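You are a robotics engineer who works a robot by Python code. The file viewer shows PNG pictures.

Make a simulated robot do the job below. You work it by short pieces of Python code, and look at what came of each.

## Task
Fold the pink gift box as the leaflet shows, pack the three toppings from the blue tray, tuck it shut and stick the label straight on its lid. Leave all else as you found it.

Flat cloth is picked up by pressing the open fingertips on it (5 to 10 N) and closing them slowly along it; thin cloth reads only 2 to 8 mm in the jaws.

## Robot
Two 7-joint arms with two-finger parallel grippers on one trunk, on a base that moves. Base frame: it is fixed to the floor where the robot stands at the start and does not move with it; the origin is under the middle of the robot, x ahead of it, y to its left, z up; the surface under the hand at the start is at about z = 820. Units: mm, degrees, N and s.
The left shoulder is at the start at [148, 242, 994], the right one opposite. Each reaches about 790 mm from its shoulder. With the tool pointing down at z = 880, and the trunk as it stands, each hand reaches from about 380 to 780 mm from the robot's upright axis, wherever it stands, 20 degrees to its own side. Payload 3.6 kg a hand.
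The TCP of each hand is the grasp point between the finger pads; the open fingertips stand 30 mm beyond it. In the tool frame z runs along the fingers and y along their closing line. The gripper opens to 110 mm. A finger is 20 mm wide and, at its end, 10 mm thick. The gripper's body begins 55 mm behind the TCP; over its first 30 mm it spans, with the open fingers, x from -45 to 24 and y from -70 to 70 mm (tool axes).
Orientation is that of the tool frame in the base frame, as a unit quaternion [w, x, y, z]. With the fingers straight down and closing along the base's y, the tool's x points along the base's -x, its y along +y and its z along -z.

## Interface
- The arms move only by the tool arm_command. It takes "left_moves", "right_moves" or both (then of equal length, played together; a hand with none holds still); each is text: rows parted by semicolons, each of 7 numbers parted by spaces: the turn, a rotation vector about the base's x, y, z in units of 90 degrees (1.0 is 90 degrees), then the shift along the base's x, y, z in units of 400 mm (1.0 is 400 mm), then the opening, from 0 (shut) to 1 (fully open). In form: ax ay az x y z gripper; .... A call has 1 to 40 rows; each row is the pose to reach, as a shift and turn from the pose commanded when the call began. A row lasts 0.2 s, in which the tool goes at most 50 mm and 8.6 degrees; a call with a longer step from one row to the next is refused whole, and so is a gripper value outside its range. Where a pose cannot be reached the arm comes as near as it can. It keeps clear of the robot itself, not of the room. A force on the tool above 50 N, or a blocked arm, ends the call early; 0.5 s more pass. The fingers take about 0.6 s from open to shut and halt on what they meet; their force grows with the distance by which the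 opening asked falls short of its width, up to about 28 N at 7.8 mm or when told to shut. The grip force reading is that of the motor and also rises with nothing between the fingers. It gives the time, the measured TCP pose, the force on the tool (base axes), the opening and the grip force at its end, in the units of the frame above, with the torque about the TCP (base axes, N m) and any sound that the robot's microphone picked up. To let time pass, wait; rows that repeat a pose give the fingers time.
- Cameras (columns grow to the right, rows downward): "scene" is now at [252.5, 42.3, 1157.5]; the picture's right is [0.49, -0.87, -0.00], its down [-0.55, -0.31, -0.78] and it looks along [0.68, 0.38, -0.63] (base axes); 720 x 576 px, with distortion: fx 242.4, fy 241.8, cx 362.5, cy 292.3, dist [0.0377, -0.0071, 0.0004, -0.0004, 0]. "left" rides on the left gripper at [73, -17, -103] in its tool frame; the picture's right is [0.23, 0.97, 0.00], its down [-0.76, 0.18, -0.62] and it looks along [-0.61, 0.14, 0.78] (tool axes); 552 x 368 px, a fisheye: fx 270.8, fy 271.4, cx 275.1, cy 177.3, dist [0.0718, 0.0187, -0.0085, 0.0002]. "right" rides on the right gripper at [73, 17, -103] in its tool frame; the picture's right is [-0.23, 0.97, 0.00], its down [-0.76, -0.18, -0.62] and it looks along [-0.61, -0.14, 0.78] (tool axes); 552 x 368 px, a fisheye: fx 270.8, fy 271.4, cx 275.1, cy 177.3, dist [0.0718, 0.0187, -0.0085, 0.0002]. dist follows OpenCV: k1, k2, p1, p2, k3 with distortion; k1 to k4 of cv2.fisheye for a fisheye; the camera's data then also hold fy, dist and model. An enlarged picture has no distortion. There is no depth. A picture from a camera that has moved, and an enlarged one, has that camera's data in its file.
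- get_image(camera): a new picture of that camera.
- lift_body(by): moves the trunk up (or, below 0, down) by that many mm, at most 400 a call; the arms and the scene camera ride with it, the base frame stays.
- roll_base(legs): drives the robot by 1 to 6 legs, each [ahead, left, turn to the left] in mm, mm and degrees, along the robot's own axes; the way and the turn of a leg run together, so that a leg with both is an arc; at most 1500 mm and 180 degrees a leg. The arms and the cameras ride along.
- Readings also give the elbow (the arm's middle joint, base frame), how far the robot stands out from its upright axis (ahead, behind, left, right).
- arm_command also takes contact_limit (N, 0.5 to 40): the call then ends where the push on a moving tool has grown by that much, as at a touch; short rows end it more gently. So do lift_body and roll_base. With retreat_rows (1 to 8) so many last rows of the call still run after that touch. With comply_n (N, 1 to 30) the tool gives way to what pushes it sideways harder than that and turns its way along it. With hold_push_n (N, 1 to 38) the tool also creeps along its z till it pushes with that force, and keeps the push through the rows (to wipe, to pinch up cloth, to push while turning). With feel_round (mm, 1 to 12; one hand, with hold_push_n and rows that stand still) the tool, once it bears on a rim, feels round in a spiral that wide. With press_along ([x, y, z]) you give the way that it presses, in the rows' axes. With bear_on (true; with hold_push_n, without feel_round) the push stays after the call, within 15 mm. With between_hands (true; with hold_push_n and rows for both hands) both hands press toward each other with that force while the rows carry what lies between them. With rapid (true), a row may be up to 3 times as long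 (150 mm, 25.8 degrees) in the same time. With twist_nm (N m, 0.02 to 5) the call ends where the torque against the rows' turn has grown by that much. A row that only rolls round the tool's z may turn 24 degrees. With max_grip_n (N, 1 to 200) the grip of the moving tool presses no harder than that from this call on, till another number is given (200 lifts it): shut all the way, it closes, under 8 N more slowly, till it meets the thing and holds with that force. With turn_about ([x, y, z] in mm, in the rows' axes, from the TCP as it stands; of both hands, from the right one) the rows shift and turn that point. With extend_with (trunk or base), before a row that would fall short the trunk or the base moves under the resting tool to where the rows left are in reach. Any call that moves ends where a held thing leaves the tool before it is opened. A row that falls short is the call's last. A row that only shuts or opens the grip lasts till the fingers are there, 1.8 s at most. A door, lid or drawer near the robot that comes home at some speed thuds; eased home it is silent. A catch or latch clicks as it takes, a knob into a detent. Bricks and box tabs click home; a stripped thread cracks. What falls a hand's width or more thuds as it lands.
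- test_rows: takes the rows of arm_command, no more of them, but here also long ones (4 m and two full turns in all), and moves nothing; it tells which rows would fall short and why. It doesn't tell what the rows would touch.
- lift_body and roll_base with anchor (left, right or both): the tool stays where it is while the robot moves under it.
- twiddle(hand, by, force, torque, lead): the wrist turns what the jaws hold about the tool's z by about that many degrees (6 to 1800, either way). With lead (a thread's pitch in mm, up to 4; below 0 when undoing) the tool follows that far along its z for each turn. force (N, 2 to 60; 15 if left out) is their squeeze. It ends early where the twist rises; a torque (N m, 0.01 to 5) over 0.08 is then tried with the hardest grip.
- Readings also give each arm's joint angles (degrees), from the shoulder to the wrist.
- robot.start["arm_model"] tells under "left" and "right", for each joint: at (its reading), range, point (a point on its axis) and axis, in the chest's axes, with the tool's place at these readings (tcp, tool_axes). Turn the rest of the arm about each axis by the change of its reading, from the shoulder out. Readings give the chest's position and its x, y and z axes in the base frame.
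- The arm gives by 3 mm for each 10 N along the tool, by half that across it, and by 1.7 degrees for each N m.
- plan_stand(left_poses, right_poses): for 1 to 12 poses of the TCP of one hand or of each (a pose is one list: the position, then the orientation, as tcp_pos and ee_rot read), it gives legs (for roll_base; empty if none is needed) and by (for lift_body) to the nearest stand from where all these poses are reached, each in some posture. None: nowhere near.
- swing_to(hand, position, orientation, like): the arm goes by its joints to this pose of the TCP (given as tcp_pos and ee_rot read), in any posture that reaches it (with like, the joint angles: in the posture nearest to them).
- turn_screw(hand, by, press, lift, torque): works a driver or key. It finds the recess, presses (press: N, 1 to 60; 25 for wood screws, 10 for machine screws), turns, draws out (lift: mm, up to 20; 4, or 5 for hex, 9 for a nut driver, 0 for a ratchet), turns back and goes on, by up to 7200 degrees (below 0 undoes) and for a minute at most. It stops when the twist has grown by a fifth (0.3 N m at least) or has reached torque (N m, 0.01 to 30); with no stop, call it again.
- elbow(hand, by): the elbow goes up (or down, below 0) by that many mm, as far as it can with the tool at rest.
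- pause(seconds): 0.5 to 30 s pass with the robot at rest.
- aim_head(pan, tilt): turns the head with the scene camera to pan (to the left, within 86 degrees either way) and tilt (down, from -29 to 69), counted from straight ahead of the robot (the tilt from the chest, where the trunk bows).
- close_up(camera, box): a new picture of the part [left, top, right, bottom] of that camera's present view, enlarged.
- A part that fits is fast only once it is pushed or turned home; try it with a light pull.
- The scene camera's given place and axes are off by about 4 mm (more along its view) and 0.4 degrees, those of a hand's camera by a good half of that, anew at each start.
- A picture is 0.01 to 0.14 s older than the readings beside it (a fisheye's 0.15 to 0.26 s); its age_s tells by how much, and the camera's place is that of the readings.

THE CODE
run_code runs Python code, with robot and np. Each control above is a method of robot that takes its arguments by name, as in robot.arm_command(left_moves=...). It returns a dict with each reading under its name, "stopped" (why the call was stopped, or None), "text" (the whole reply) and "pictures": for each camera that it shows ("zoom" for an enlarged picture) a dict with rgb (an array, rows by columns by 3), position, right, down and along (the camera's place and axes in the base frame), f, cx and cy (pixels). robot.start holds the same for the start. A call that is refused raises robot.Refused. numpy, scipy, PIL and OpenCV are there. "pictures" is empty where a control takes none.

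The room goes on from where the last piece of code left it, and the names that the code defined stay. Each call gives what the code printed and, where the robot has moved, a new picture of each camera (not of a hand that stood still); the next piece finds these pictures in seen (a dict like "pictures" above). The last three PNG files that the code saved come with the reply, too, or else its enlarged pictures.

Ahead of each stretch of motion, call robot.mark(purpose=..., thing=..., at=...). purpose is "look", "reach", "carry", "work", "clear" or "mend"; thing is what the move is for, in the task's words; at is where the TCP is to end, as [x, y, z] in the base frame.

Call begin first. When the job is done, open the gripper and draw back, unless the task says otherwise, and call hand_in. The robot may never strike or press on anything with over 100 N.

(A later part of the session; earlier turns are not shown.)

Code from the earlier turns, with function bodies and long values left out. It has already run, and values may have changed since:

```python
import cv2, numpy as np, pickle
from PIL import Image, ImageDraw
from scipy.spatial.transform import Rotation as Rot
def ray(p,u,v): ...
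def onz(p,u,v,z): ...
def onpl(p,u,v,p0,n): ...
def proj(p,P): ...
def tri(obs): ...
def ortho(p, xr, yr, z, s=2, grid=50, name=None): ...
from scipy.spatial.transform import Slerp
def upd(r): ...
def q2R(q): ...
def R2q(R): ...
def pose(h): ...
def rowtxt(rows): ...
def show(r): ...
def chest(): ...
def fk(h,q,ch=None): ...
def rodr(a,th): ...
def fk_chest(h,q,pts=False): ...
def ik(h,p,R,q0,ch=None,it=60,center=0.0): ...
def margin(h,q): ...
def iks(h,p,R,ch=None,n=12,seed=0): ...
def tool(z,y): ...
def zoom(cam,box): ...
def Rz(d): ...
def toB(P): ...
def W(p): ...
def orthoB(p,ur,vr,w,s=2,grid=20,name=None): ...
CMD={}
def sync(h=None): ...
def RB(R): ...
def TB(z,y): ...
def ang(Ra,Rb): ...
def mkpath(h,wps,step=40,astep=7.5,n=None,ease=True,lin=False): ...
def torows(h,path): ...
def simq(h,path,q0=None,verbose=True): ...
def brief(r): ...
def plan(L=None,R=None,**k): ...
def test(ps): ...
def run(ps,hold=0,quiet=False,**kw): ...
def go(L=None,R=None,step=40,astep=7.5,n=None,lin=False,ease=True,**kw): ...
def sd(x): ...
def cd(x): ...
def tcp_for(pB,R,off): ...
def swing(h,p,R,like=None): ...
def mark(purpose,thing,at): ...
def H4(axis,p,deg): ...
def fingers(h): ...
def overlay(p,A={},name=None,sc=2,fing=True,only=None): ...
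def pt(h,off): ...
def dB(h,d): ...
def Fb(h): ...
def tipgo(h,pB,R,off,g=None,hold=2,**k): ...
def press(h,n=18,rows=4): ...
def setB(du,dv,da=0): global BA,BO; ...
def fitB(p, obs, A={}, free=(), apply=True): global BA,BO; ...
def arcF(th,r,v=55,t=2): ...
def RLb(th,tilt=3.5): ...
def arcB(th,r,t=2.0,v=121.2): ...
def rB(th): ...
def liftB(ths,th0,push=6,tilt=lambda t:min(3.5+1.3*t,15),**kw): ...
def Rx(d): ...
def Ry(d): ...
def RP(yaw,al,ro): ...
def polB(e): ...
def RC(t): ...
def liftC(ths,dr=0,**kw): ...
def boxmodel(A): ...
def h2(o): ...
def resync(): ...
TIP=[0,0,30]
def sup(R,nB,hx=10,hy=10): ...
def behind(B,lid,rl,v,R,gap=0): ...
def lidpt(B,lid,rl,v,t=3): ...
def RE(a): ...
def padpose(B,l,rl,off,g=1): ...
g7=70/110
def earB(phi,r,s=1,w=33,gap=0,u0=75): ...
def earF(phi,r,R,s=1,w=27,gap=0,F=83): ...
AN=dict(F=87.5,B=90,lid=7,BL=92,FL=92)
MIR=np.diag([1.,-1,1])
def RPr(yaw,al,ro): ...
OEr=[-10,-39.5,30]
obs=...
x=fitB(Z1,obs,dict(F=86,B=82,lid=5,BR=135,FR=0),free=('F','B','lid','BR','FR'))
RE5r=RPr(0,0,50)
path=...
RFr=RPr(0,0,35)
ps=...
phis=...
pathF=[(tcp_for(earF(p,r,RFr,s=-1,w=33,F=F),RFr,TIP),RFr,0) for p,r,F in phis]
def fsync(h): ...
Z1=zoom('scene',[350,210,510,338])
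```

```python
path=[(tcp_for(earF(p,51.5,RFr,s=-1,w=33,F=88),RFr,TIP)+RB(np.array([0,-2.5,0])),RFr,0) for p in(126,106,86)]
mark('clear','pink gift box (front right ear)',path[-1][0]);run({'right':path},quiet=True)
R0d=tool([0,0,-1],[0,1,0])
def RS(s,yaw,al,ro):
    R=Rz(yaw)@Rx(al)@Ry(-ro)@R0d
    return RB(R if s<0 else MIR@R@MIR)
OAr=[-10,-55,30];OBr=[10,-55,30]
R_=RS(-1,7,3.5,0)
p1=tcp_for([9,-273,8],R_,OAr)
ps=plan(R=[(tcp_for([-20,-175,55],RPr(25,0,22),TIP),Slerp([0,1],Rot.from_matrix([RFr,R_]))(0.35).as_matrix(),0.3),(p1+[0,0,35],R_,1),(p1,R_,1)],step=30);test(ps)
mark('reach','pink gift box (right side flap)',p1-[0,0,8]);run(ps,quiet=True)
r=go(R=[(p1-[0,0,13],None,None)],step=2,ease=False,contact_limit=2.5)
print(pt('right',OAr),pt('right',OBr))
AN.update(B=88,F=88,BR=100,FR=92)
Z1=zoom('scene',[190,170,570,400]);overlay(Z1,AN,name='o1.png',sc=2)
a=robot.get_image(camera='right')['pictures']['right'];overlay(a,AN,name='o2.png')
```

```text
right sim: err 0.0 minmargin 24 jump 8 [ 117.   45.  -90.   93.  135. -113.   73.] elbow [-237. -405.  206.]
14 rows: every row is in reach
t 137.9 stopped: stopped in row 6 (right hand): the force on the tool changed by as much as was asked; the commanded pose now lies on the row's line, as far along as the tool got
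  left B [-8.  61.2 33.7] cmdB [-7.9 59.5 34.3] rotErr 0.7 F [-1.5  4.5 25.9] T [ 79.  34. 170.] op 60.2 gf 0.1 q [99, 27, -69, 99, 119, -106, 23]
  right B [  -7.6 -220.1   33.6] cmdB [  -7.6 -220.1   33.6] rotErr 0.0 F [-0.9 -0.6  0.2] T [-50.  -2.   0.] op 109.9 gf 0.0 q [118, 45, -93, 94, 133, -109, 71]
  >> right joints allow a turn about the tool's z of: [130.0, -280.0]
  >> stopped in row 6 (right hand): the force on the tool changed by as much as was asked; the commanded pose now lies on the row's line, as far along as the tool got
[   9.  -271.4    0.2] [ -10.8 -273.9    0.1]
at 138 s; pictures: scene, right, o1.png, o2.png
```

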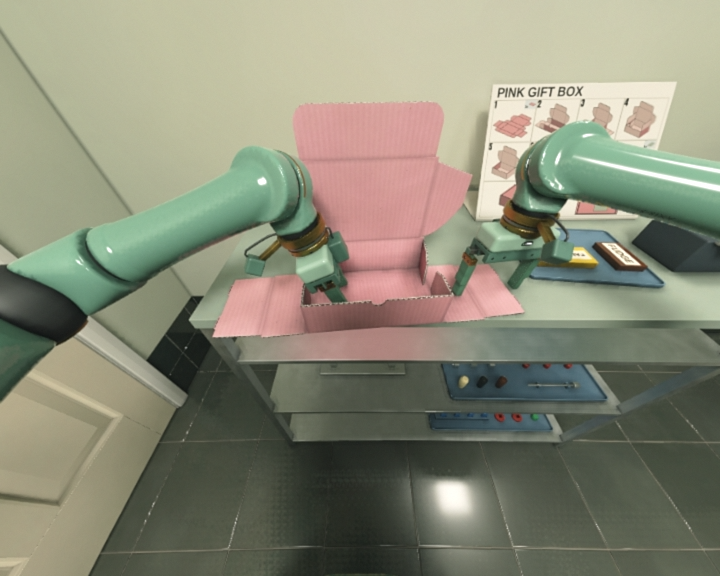

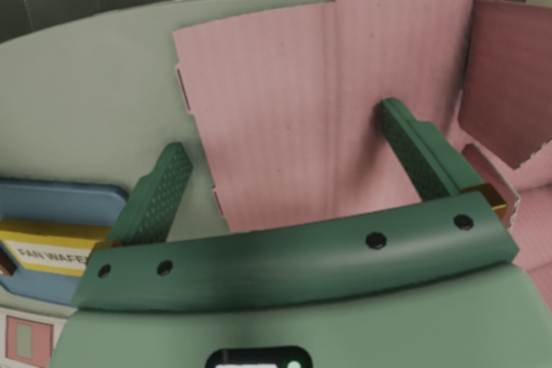

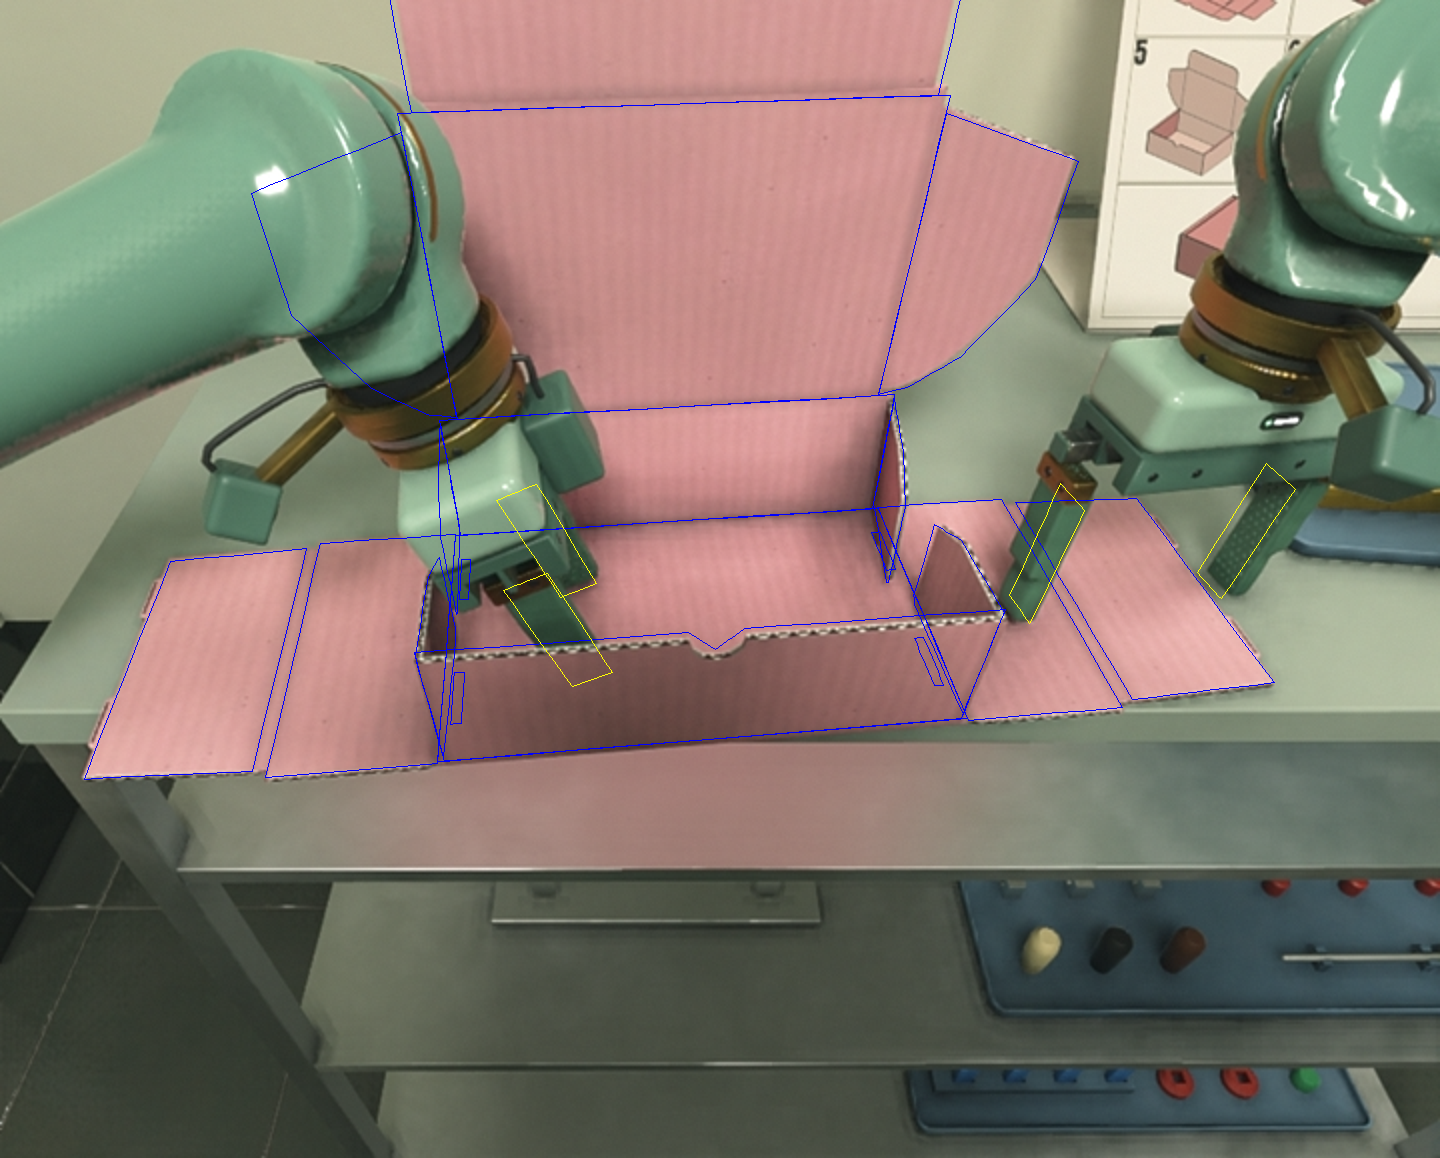

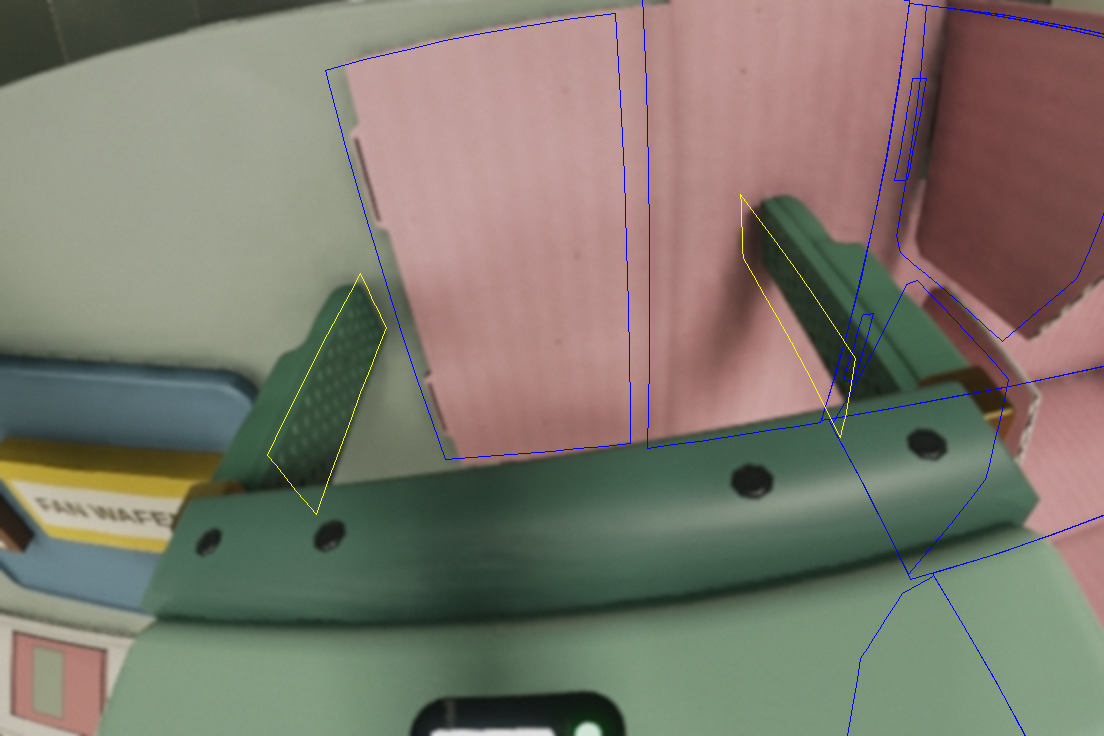

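```python
mark('work','pink gift box (raise the right side wall)',dB('right',[0,8,0]))
r=go(R=[(dB('right',[0,14,-0.5]),None,None)],step=2,ease=False,contact_limit=4,quiet=True)
EA=pt('right',OAr);print(EA,Fb('right'),r['stopped'])
```

```text
[   8.4 -260.8   -0.3] [ 0.9 -1.  -0.2] stopped in row 8 (right hand): the force on the tool changed by as much as was asked; the commanded pose now lies on the row's line, as far along as the tool got
at 140 s; pictures: scene, right
```

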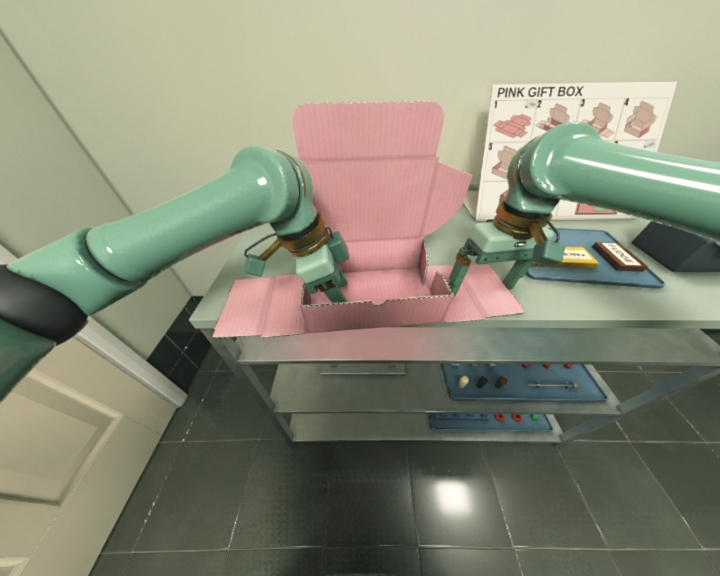

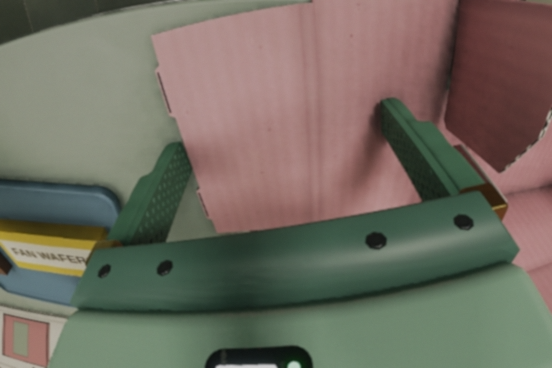

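```python
seqS=[(0,7,3.5,0),(0,7,3.5,0),(2,7,3.5,1),(5.5,7,5,7),(9,7,7,13),(11,4,9,16),(12,0,10,16)]
def walk(h,s,EA,inter=3.2):
    OA_=[-10,s*55,30];OC_=[10,s*55,24.5]
    path=[(tcp_for(EA+[0,-s*(inter+z*z/130),z-0.3],RS(s,y,a,ro),OA_),RS(s,y,a,ro),1) for z,y,a,ro in seqS]
    Bc=toB(path[-1][0]+path[-1][1]@np.array(OC_))
    path.append((tcp_for(Bc+[0,-s*0.7,2],RS(s,-5,11,16),OC_),RS(s,-5,11,16),1))
    r=run({h:path},hold=2,quiet=True);print('A',pt(h,OA_),'C',pt(h,OC_),'F',Fb(h),'other',Fb('left' if h=='right' else 'right'),r['stopped'])
walk('right',-1,EA)
a=zoom('right',[120,90,240,210])
Z1=zoom('scene',[410,220,570,348])
```

```text
A [   9.5 -261.8   14.7] C [ -11.2 -260.1   14.5] F [ 0.5 -6.8  0.8] other [-1.8  5.5 25.2] None
at 142 s; pictures: scene, right, 233_zoom.png, 234_zoom.png
```

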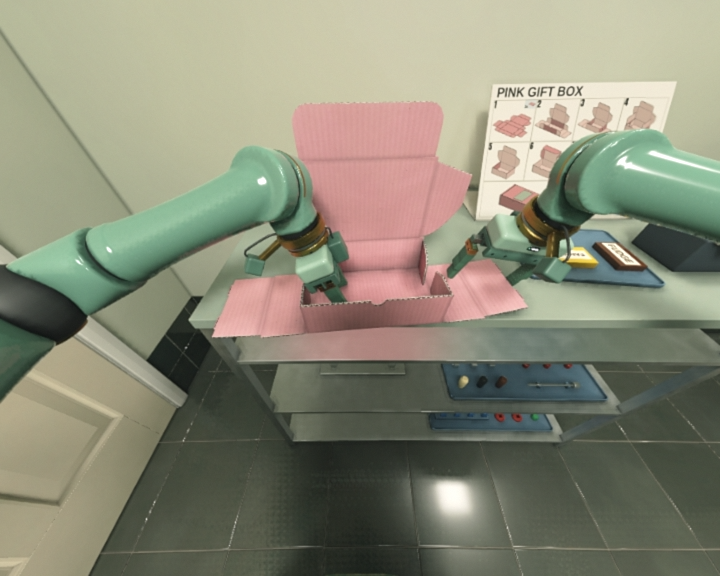

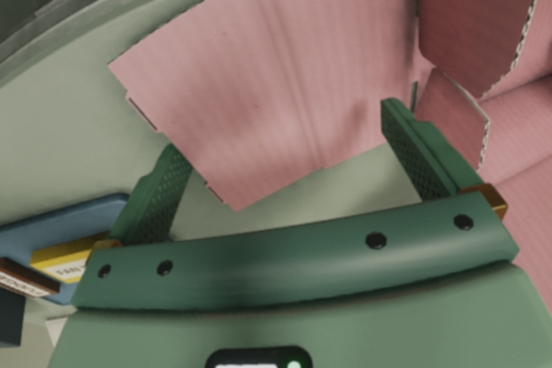

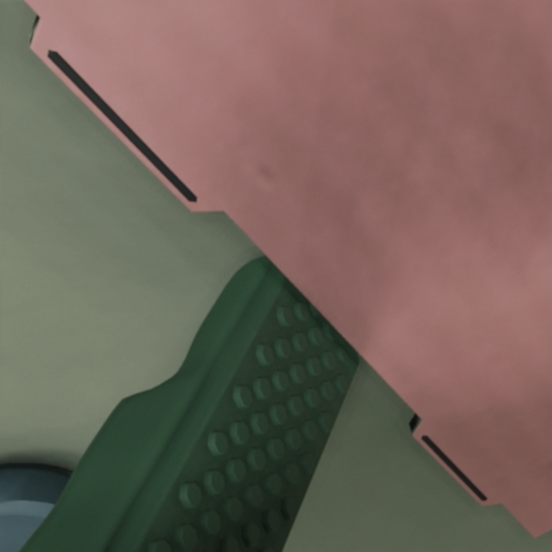

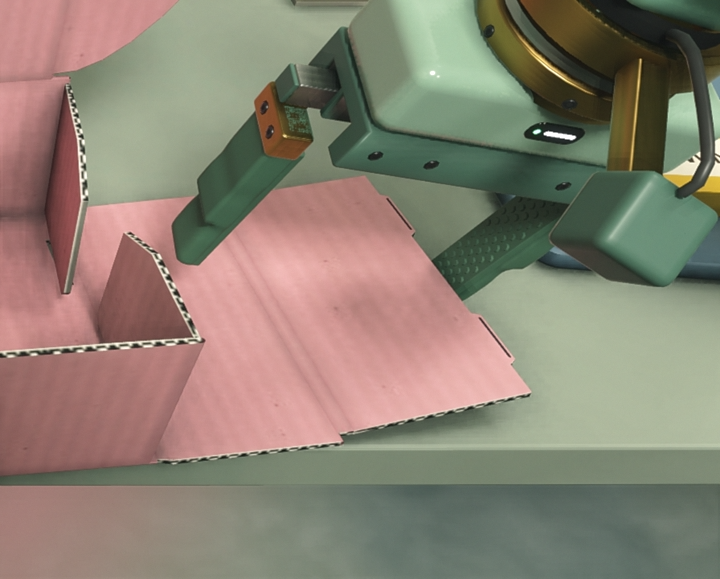

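```python
VS={-1:115.,1:117.5}
def endS(s,S,ph,L2=72,inter=0,u=-11,t=3):
    a=S+ph;v=74*cd(S)+L2*cd(a)+t*sd(a);w=74*sd(S)+L2*sd(a)-t*cd(a);k=1-inter/np.hypot(v,w)
    return np.array([u,s*(VS[s]+v*k),3+w*k])
def raise1(h,s):
    OC_=[10,s*55,24.5]
    seq=[(1.5,17,14,16),(5,23,18,15),(10,28,20,14),(17,31,20,13),(25,33,17,12),(33,33,14,12),(41,33,10,12)]
    path=[(tcp_for(endS(s,S,ph,inter=2.8),RS(s,-5,a,ro),OC_),RS(s,-5,a,ro),1) for S,ph,a,ro in seq]
    mark('work','pink gift box (raise the %s side wall)'%h,path[-1][0])
    r=run({h:path},hold=2,quiet=True);print('C',pt(h,OC_),endS(s,41,33),'F',Fb(h),'other',Fb('left' if h=='right' else 'right'),r['stopped'])
raise1('right',-1)
Z1=zoom('scene',[380,160,600,348]);overlay(Z1,dict(AN,SR=41,TR=16,IR=17),name='o1.png',sc=1)
a=zoom('right',[120,90,240,210]);Image.fromarray(a['rgb']).save('o2.png')
```

```text
C [ -11.1 -191.1  119.6] [ -11.  -193.6  119.9] F [-0.  -1.3  0. ] other [-1.4  4.9 25.6] None
at 144 s; pictures: scene, right, o1.png, o2.png
```

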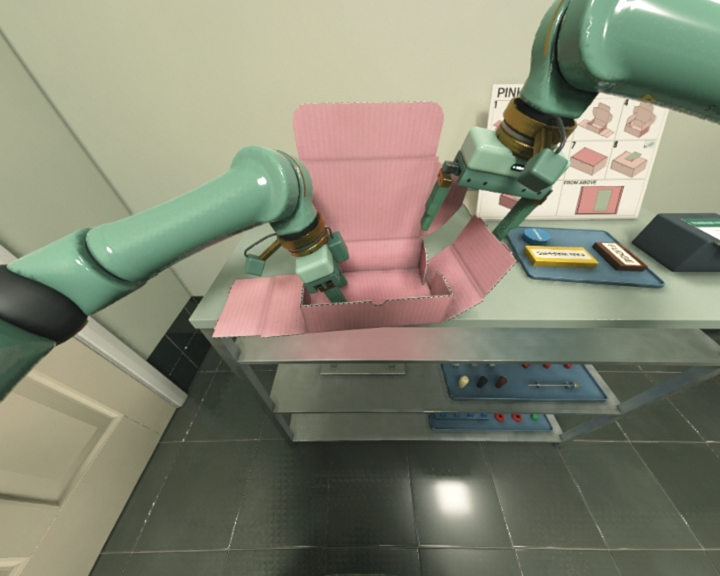

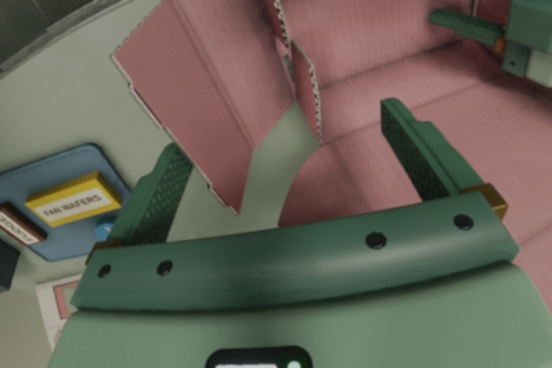

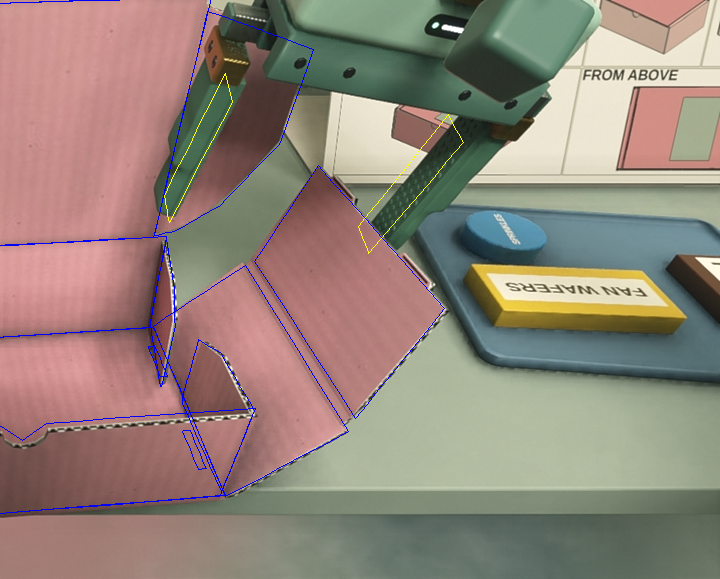

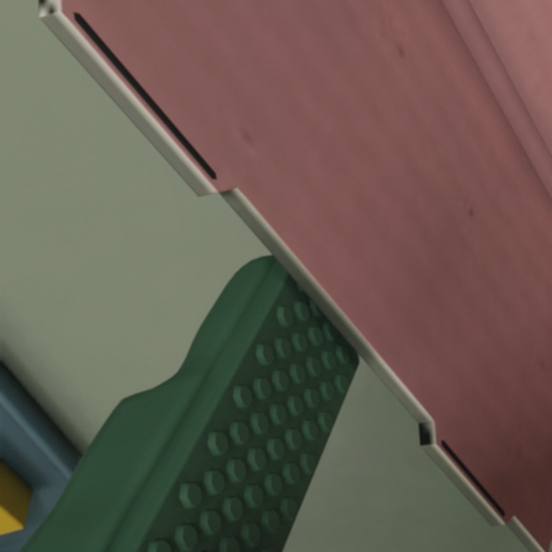

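```python
def faceS(s,S,ph,r,u=-5,t=3):
    a=S+ph;v=72*cd(S)+6.5*cd(S+ph/2)+r*cd(a)+t*sd(a);w=72*sd(S)+6.5*sd(S+ph/2)+r*sd(a)-t*cd(a)
    return np.array([u,s*(VS[s]+v),3+w])
def pushS(s,S,ph,r,op,al=10,ro=6,yaw=0):
    R=RS(s,yaw,al,ro);return (tcp_for(faceS(s,S,ph,r,u=-10),R,[10,s*op/2,30]),R,op/110)
path=[pushS(-1,S,ph,r,op,ro=ro,yaw=y) for S,ph,r,op,ro,y in[(50,33,59,110,10,-4),(60,32,53,100,8,-2),(70,31,50,85,6,0),(80,30,50,70,6,0),(87,32,50,60,6,0),(90,38,50,55,6,0)]]
test({'right':path})
mark('work','pink gift box (raise the right side wall)',path[-1][0])
r=run({'right':path},hold=2)
Z1=zoom('scene',[350,160,550,340]);overlay(Z1,dict(AN,SR=90,TR=19,IR=19),name='o1.png',sc=1)
Image.fromarray(Z1['rgb']).save('o2.png')
```

```text
right sim: err 0.0 minmargin 20 jump 3 [ 127.   26.  -84.   89.  142. -112.   97.] elbow [-189. -320.  268.]
6 rows: every row is in reach
t 145.7 stopped: None
  left B [-8.  61.3 33.7] cmdB [-7.9 59.5 34.3] rotErr 0.7 F [-1.6  4.9 26.4] T [107.  65.  80.] op 60.2 gf 0.0 q [99, 27, -69, 99, 119, -106, 23]
  right B [ -3.8 -63.2 158.5] cmdB [ -3.2 -62.7 157.6] rotErr 0.2 F [ 0.3 -1.5  1.3] T [-70.  -3. -10.] op 55.5 gf 0.2 q [131, 26, -89, 89, 143, -108, 93]
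  >> right joints allow a turn about the tool's z of: [110.0, -300.0]
at 146 s; pictures: scene, right, o1.png, o2.png
```

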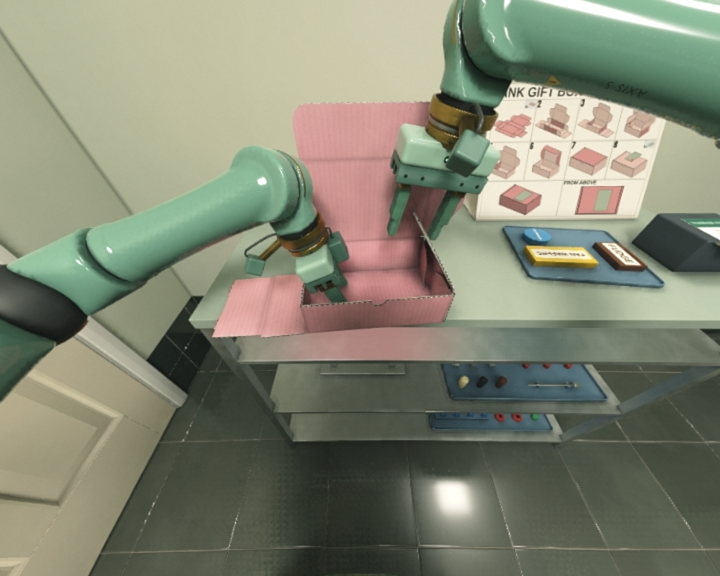

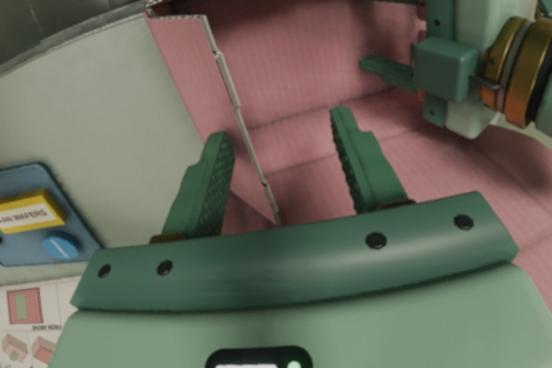

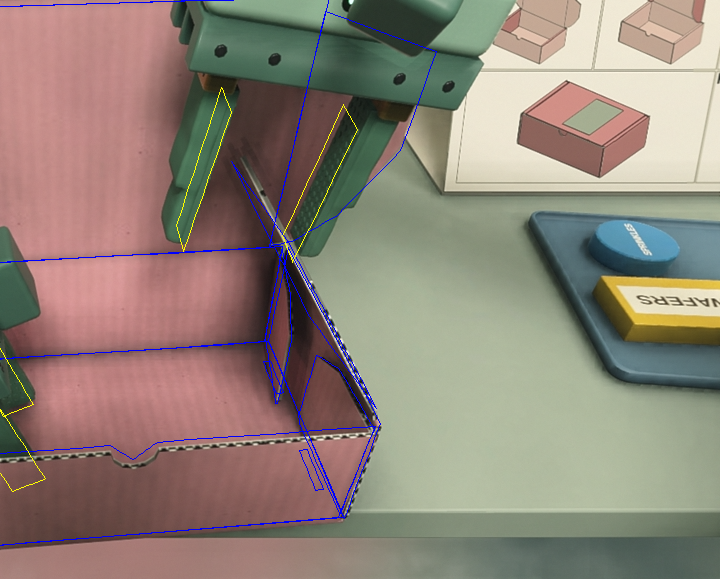

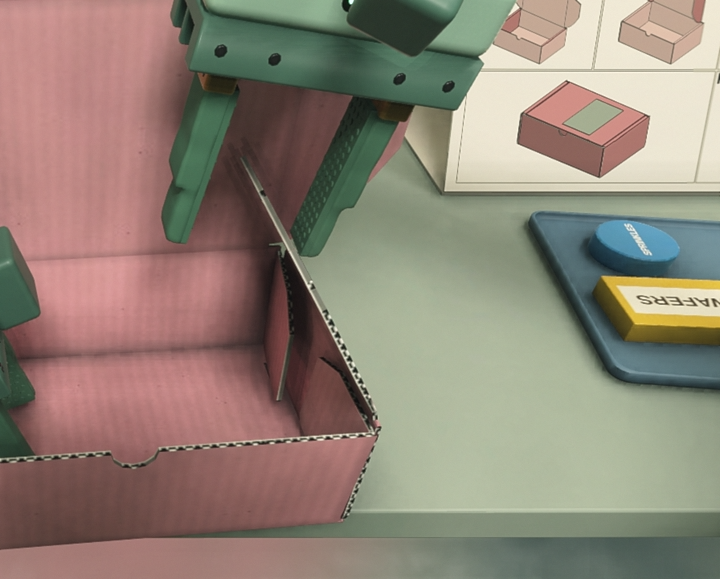

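```python
def straddle(s,ph,r,vout,al=0,ro=3):
    P=faceS(s,90,ph,r,u=-6);op=(vout-abs(P[1]))/cd(al);R=RS(s,0,al,ro)
    return (tcp_for(P,R,[0,-s*op/2,30]),R,op/110)
def roll1(h,s):
    path=[pushS(s,90,ph,r,op,al=al,ro=ro) for ph,r,op,al,ro in[(50,49,52,7,5),(63,48,48,4,4),(76,47,42,1,3),(88,46,30,-2,3),(91,46,10,-3,3),(91,46,10,-3,3)]]
    for op in(32,54,74):
        P=faceS(s,90,91,56,u=-6);R=RS(s,0,-3,3);path.append((tcp_for(P,R,[0,-s*op/2,30]),R,op/110))
    vo=VS[s]
    path+=[straddle(s,ph,56,vo+d,al=al) for ph,d,al in[(92,14,-3),(100,13,-2),(110,11,-1),(121,9,0),(132,7,0),(143,6,0),(152,5,0)]]
    return path
path=roll1('right',-1)
for p,R,g in path: print(toB(p),round(g*110))
test({'right':path})
mark('work','pink gift box (roll the right side over)',path[9][0])
r=run({'right':path[:10]},hold=0)
Z1=zoom('scene',[350,180,530,340]);overlay(Z1,dict(AN,SR=90,TR=46,IR=46),name='o1.png',sc=1)
```

```text
[ -2.7 -54.6 148.4] 52
[ -2.1 -48.4 137.2] 48
[ -1.6 -45.7 125.2] 42
[ -1.6 -48.6 114.2] 30
[ -1.6 -57.7 111.9] 10
[ -1.6 -57.7 111.9] 10
[ -7.6 -68.7 112.3] 32
[ -7.6 -79.7 112.9] 54
[ -7.6 -89.7 113.4] 74
[ -7.6 -90.1 112.4] 75
[ -7.6 -90.1 103.6] 74
[ -7.6 -90.5  93. ] 70
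[ -7.6 -91.9  81.9] 64
[ -7.6 -93.7  72.4] 57
[ -7.6 -96.9  64.1] 48
[ -7.6 -99.9  58.5] 40
right sim: err 0.0 minmargin 21 jump 3 [ 121.   29.  -92.   95.  133. -111.   96.] elbow [-187. -334.  230.]
16 rows: every row is in reach
t 148.1 stopped: None
  left B [-8.  61.2 33.7] cmdB [-7.9 59.5 34.3] rotErr 0.6 F [-0.6  3.7 25.3] T [76. 83. 60.] op 60.2 gf 0.1 q [99, 27, -69, 99, 119, -106, 22]
  right B [ -7.9 -91.1 115.2] cmdB [ -7.6 -90.1 112.4] rotErr 0.4 F [1.  0.2 2.9] T [-118.  -45.   20.] op 74.1 gf 0.5 q [132, 25, -97, 90, 143, -114, 96]
  >> right joints allow a turn about the tool's z of: [110.0, -300.0]
at 148 s; pictures: scene, right, o1.png
```

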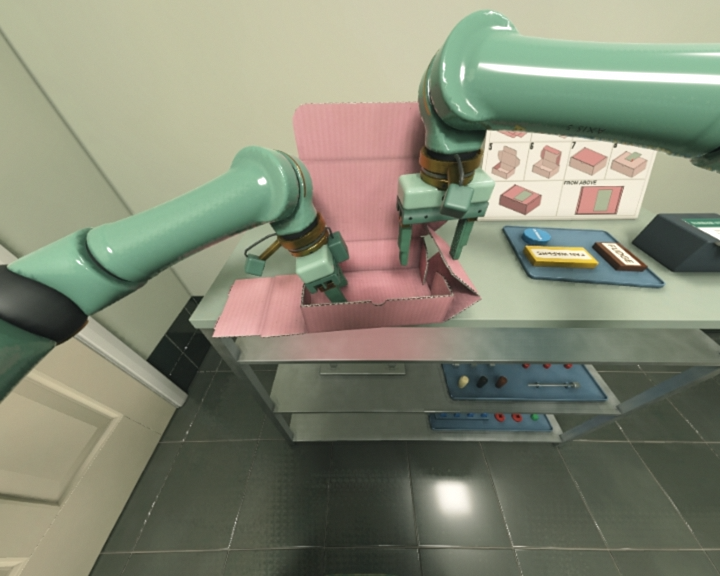

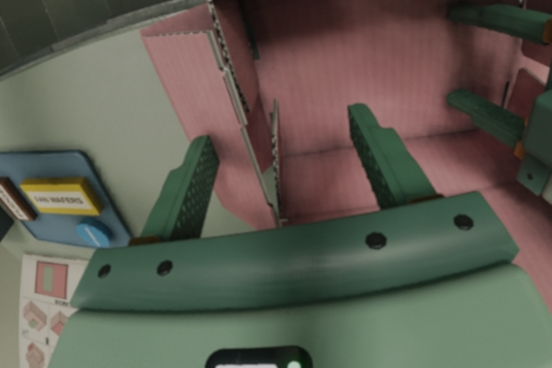

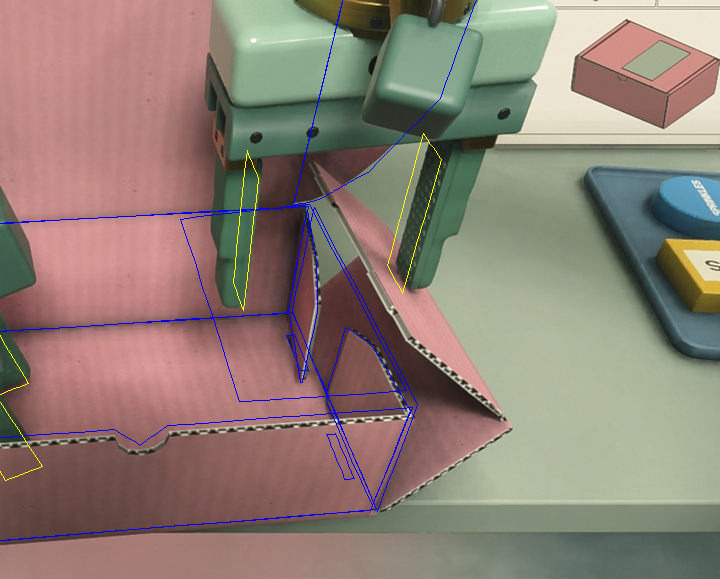

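```python
R_=RS(-1,0,3,3);gO=90/110;OIn=[0,45+4.5,30]
wp=[(dB('right',[0,-12,35]),None,0.72),(tcp_for([-6,-105,150],R_,OIn),R_,gO),(tcp_for([-6,-160,143],R_,OIn),R_,gO)]
mark('mend','pink gift box (right side, roll-over)',wp[-1][0])
go(R=wp,step=28,hold=1)
Z1=zoom('scene',[370,170,570,340]);overlay(Z1,dict(AN,SR=48,TR=34,IR=34),name='o1.png',sc=2)
```

```text
t 149.9 stopped: None
  left B [-8.  61.2 33.7] cmdB [-7.9 59.5 34.3] rotErr 0.6 F [-0.9  4.4 26. ] T [ 85. 104.  90.] op 60.2 gf 0.0 q [99, 27, -69, 99, 119, -106, 22]
  right B [  -6.6 -211.1  170.6] cmdB [  -7.6 -211.   170.3] rotErr 0.5 F [-0.5 -0.1  0.2] T [-19. -21. -40.] op 90.4 gf 0.0 q [136, 41, -95, 87, 152, -122, 83]
  >> right joints allow a turn about the tool's z of: [110.0, -290.0]
at 150 s; pictures: scene, right, o1.png
```

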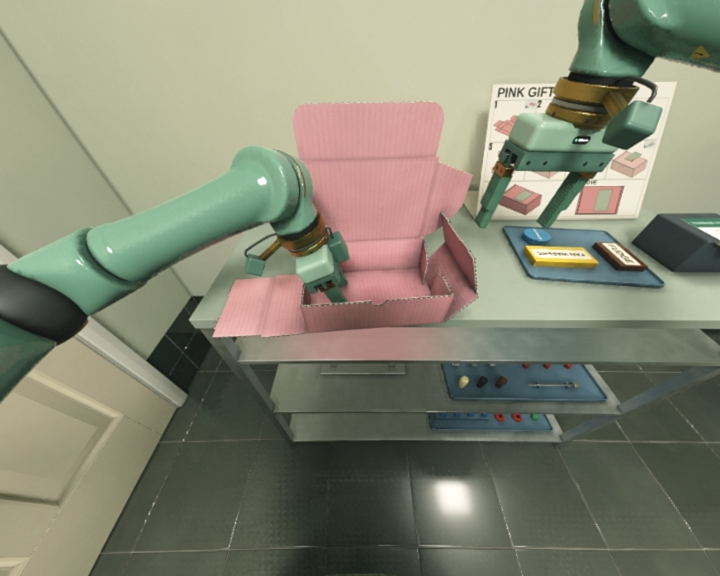

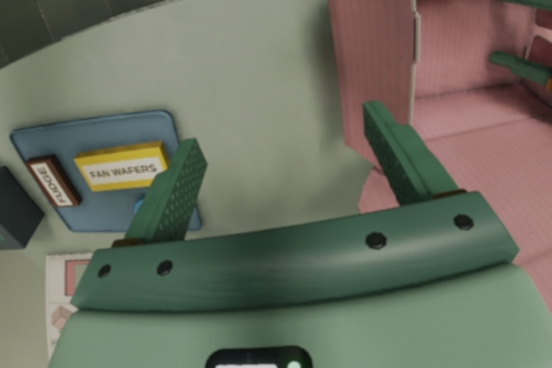

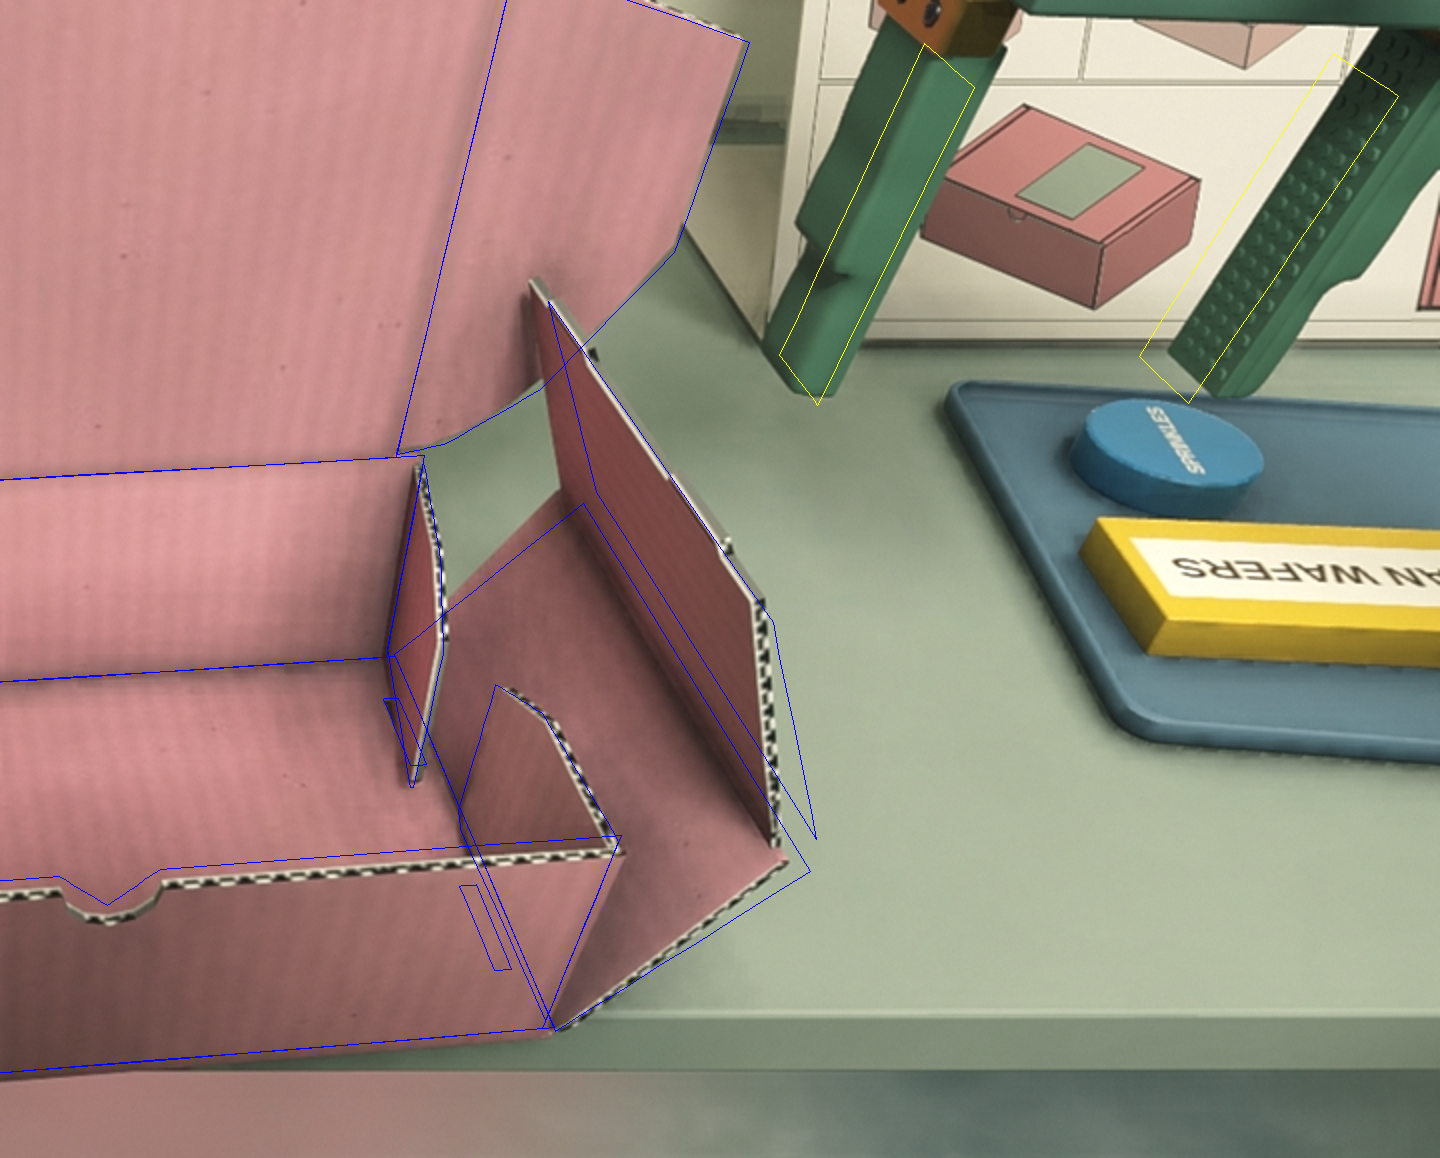

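```python
VS[-1]=113.5
def innerS(s,S,ph,r,op=None,vout=None,al=0,ro=3,gap=0):
    a=S+ph;P=faceS(s,S,ph,r,u=-5,t=3+gap+4.5*abs(sd(a)))
    if op is None: op=vout-abs(P[1])-4.5
    R=RS(s,0,al,ro);return (tcp_for(P,R,[0,-s*(op/2+4.5),30]),R,op/110)
def roll2(s):
    p=[innerS(s,55,58,57,90,al=3,gap=6),innerS(s,60,60,57,90,al=3),innerS(s,68,63,57,90,al=3),innerS(s,76,67,57,90,al=3),innerS(s,84,72,57,90,al=2),innerS(s,90,80,58,90,al=1),innerS(s,90,91,58,88),innerS(s,90,102,58,84)]
    p+=[innerS(s,90,ph,58,vout=VS[s]+d) for ph,d in[(113,16),(124,10),(135,7),(145,6)]]
    return p
path=[(tcp_for([-6,-158,128],R_,OIn),R_,gO)]+roll2(-1)
for p,R,g in path: print(toB(p),round(g*110))
mark('work','pink gift box (roll the right side over)',path[-1][0])
r=run({'right':path[:9]},hold=0)
Z1=zoom('scene',[350,180,530,340]);overlay(Z1,dict(AN,SR=90,TR=51,IR=51),name='o1.png',sc=1)
```

```text
[  -7.6 -209.   155.3] 90
[  -6.6 -196.3  153.4] 90
[  -6.6 -178.   152. ] 90
[  -6.6 -157.8  150.7] 90
[  -6.6 -137.7  145.2] 90
[  -6.6 -118.2  136. ] 90
[  -6.6 -102.9  122.9] 90
[ -6.6 -99.3 111.6] 88
[ -6.6 -97.4 100.8] 84
[ -6.6 -93.4  90.3] 72
[ -6.6 -92.3  80.2] 62
[ -6.6 -93.6  70.8] 54
[ -6.6 -96.3  63.2] 46
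t 152.1 stopped: None
  left B [-8.  61.2 33.7] cmdB [-7.9 59.5 34.3] rotErr 0.6 F [-0.2  4.1 25.3] T [77. 64. 80.] op 60.2 gf 0.1 q [99, 27, -69, 100, 119, -106, 23]
  right B [ -7.2 -96.2 101.1] cmdB [ -6.6 -97.4 100.8] rotErr 0.4 F [-0.3 -0.   1.3] T [50. 12. 20.] op 84.4 gf 0.1 q [129, 27, -96, 91, 140, -111, 94]
  >> right joints allow a turn about the tool's z of: [110.0, -300.0]
at 152 s; pictures: scene, right, o1.png
```

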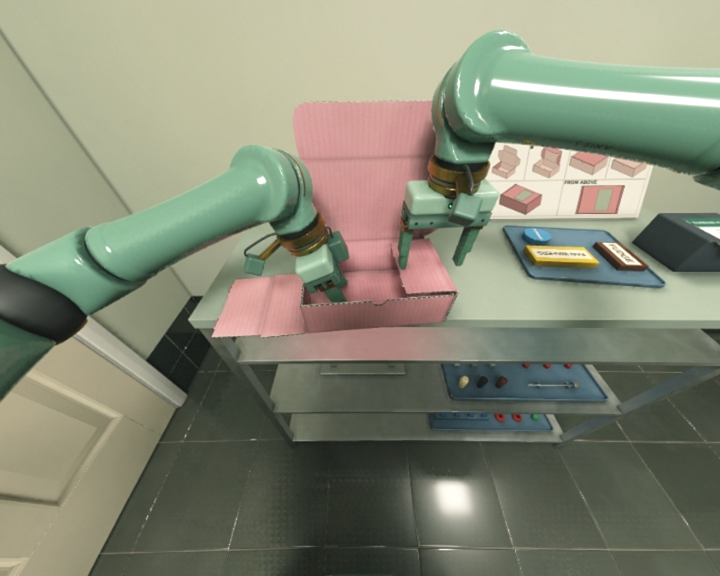

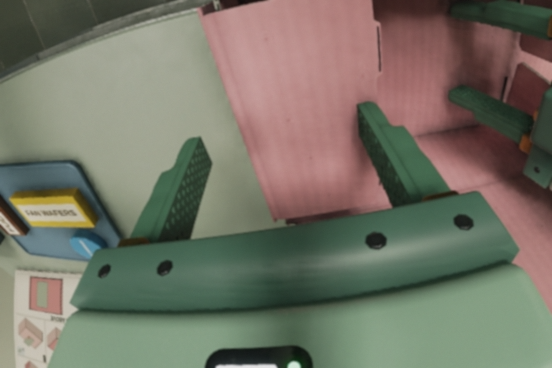

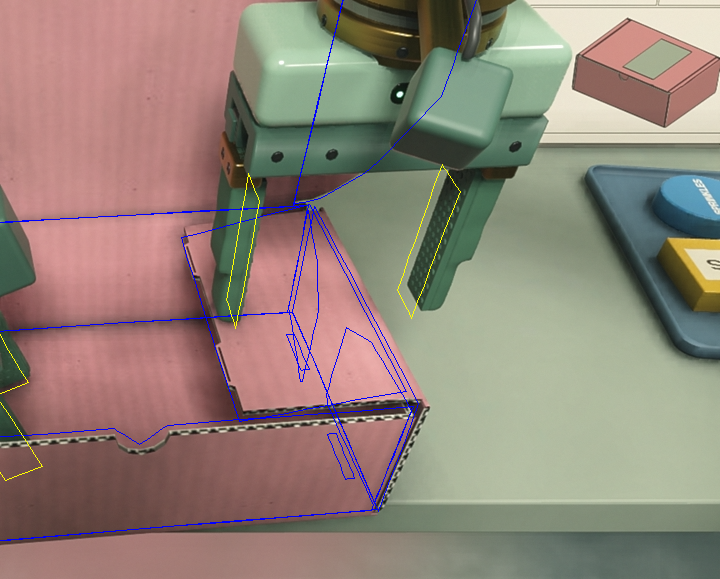

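```python
path=[innerS(-1,90,ph,r,vout=VS[-1]+d) for ph,r,d in[(112,57,15),(123,56,9),(134,56,6),(144,56,5),(152,56,5)]]
r=run({'right':path},hold=1)
Z1=zoom('scene',[370,200,490,330]);overlay(Z1,dict(AN,SR=90,TR=76,IR=76),name='o1.png',sc=1)
a=zoom('right',[170,0,400,230]);Image.fromarray(a['rgb']).save('o2.png')
a=zoom('left',[150,100,400,260]);Image.fromarray(a['rgb']).save('o3.png')
```

```text
t 153.4 stopped: None
  left B [-8.  61.2 33.7] cmdB [-7.9 59.5 34.3] rotErr 0.6 F [-1.1  3.  26.2] T [66. 93. 80.] op 60.2 gf 0.0 q [99, 27, -69, 100, 119, -106, 23]
  right B [ -6.6 -97.9  61.8] cmdB [ -6.6 -98.9  60.4] rotErr 0.8 F [0.1 1.3 2.7] T [ 90.   4. -50.] op 39.1 gf 0.8 q [125, 29, -96, 94, 134, -107, 93]
  >> right joints allow a turn about the tool's z of: [110.0, -300.0]
at 153 s; pictures: scene, right, o1.png, o2.png, o3.png
```

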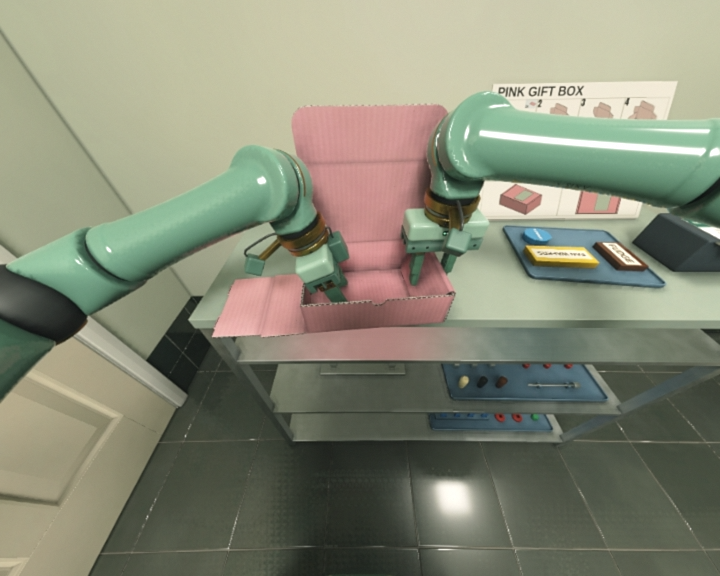

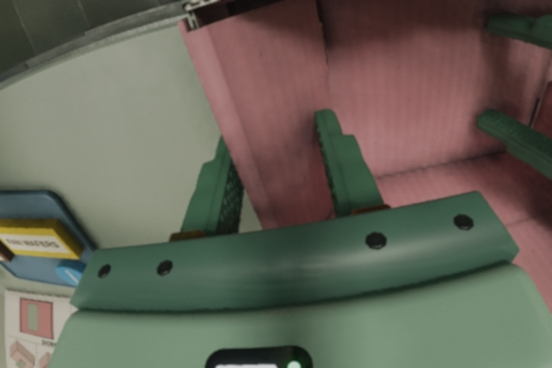

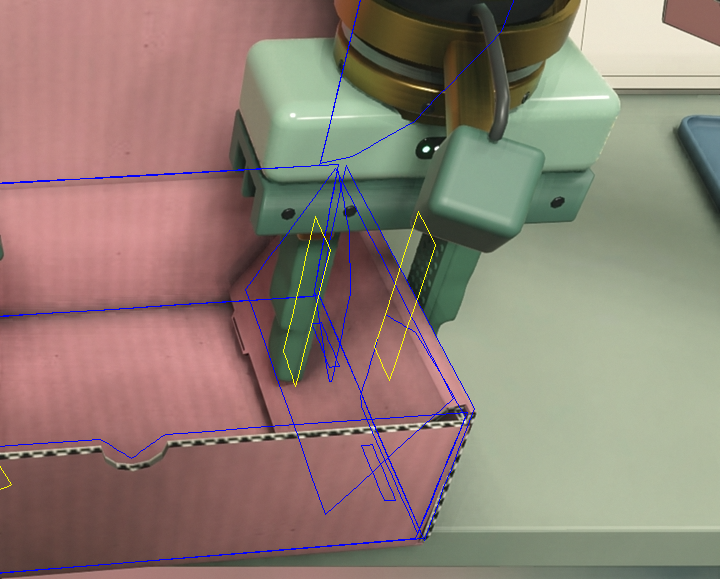

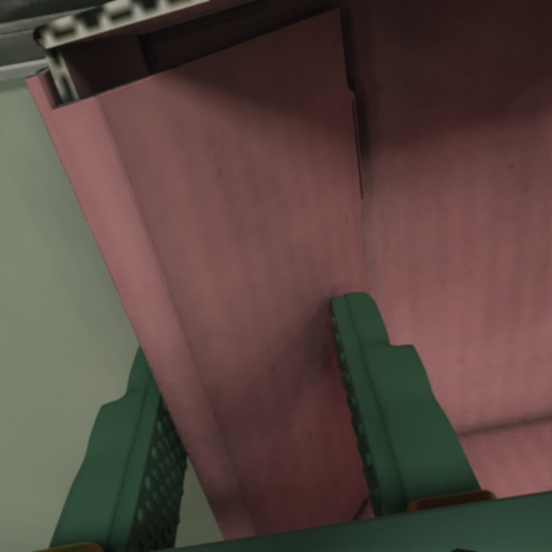

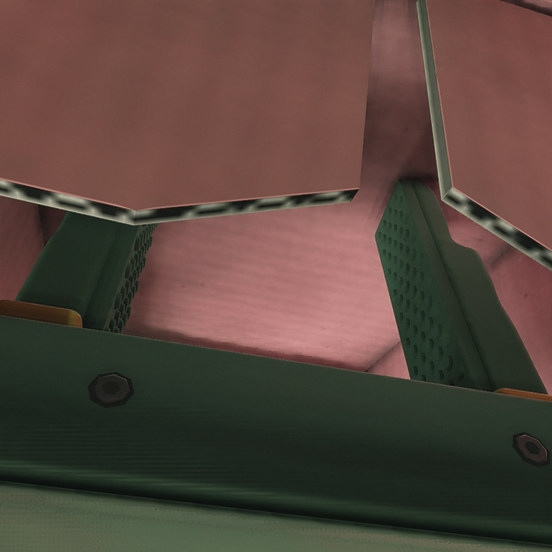

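```python
path=[innerS(-1,90,ph,r,vout=VS[-1]+d) for ph,r,d in[(159,56,4.5),(166,56,4),(172,56,3.5),(177,56,3),(180,56,3)]]
for p,R,g in path: print(toB(p),round(g*110,1))
path.append((path[-1][0],path[-1][1],8/110))
mark('work','pink gift box (lock the right side tabs)',path[-1][0])
r=run({'right':path},hold=2)
Z1=zoom('scene',[370,200,490,330]);overlay(Z1,dict(AN,SR=90,TR=90,IR=90),name='o1.png',sc=1)
a=zoom('right',[170,0,400,230]);Image.fromarray(a['rgb']).save('o2.png')
```

```text
[  -6.6 -101.4   56.4] 33.2
[  -6.6 -104.2   53.2] 26.6
[  -6.6 -106.7   51. ] 20.7
[  -6.6 -108.8   49.6] 15.4
[  -6.6 -110.2   49. ] 12.5
t 155.1 stopped: None
  left B [-8.  61.3 33.7] cmdB [-7.9 59.5 34.3] rotErr 0.5 F [ 0.7  0.3 25.8] T [17. 61. 80.] op 60.2 gf 0.1 q [99, 27, -68, 99, 119, -106, 22]
  right B [  -7.6 -106.7   58.1] cmdB [  -6.6 -110.2   49. ] rotErr 1.8 F [ 4.5  9.4 16.4] T [582. 186. -40.] op 20.4 gf 25.2 q [124, 31, -95, 95, 133, -106, 91]
  >> right joints allow a turn about the tool's z of: [110.0, -300.0]
at 155 s; pictures: scene, right, o1.png, o2.png
```

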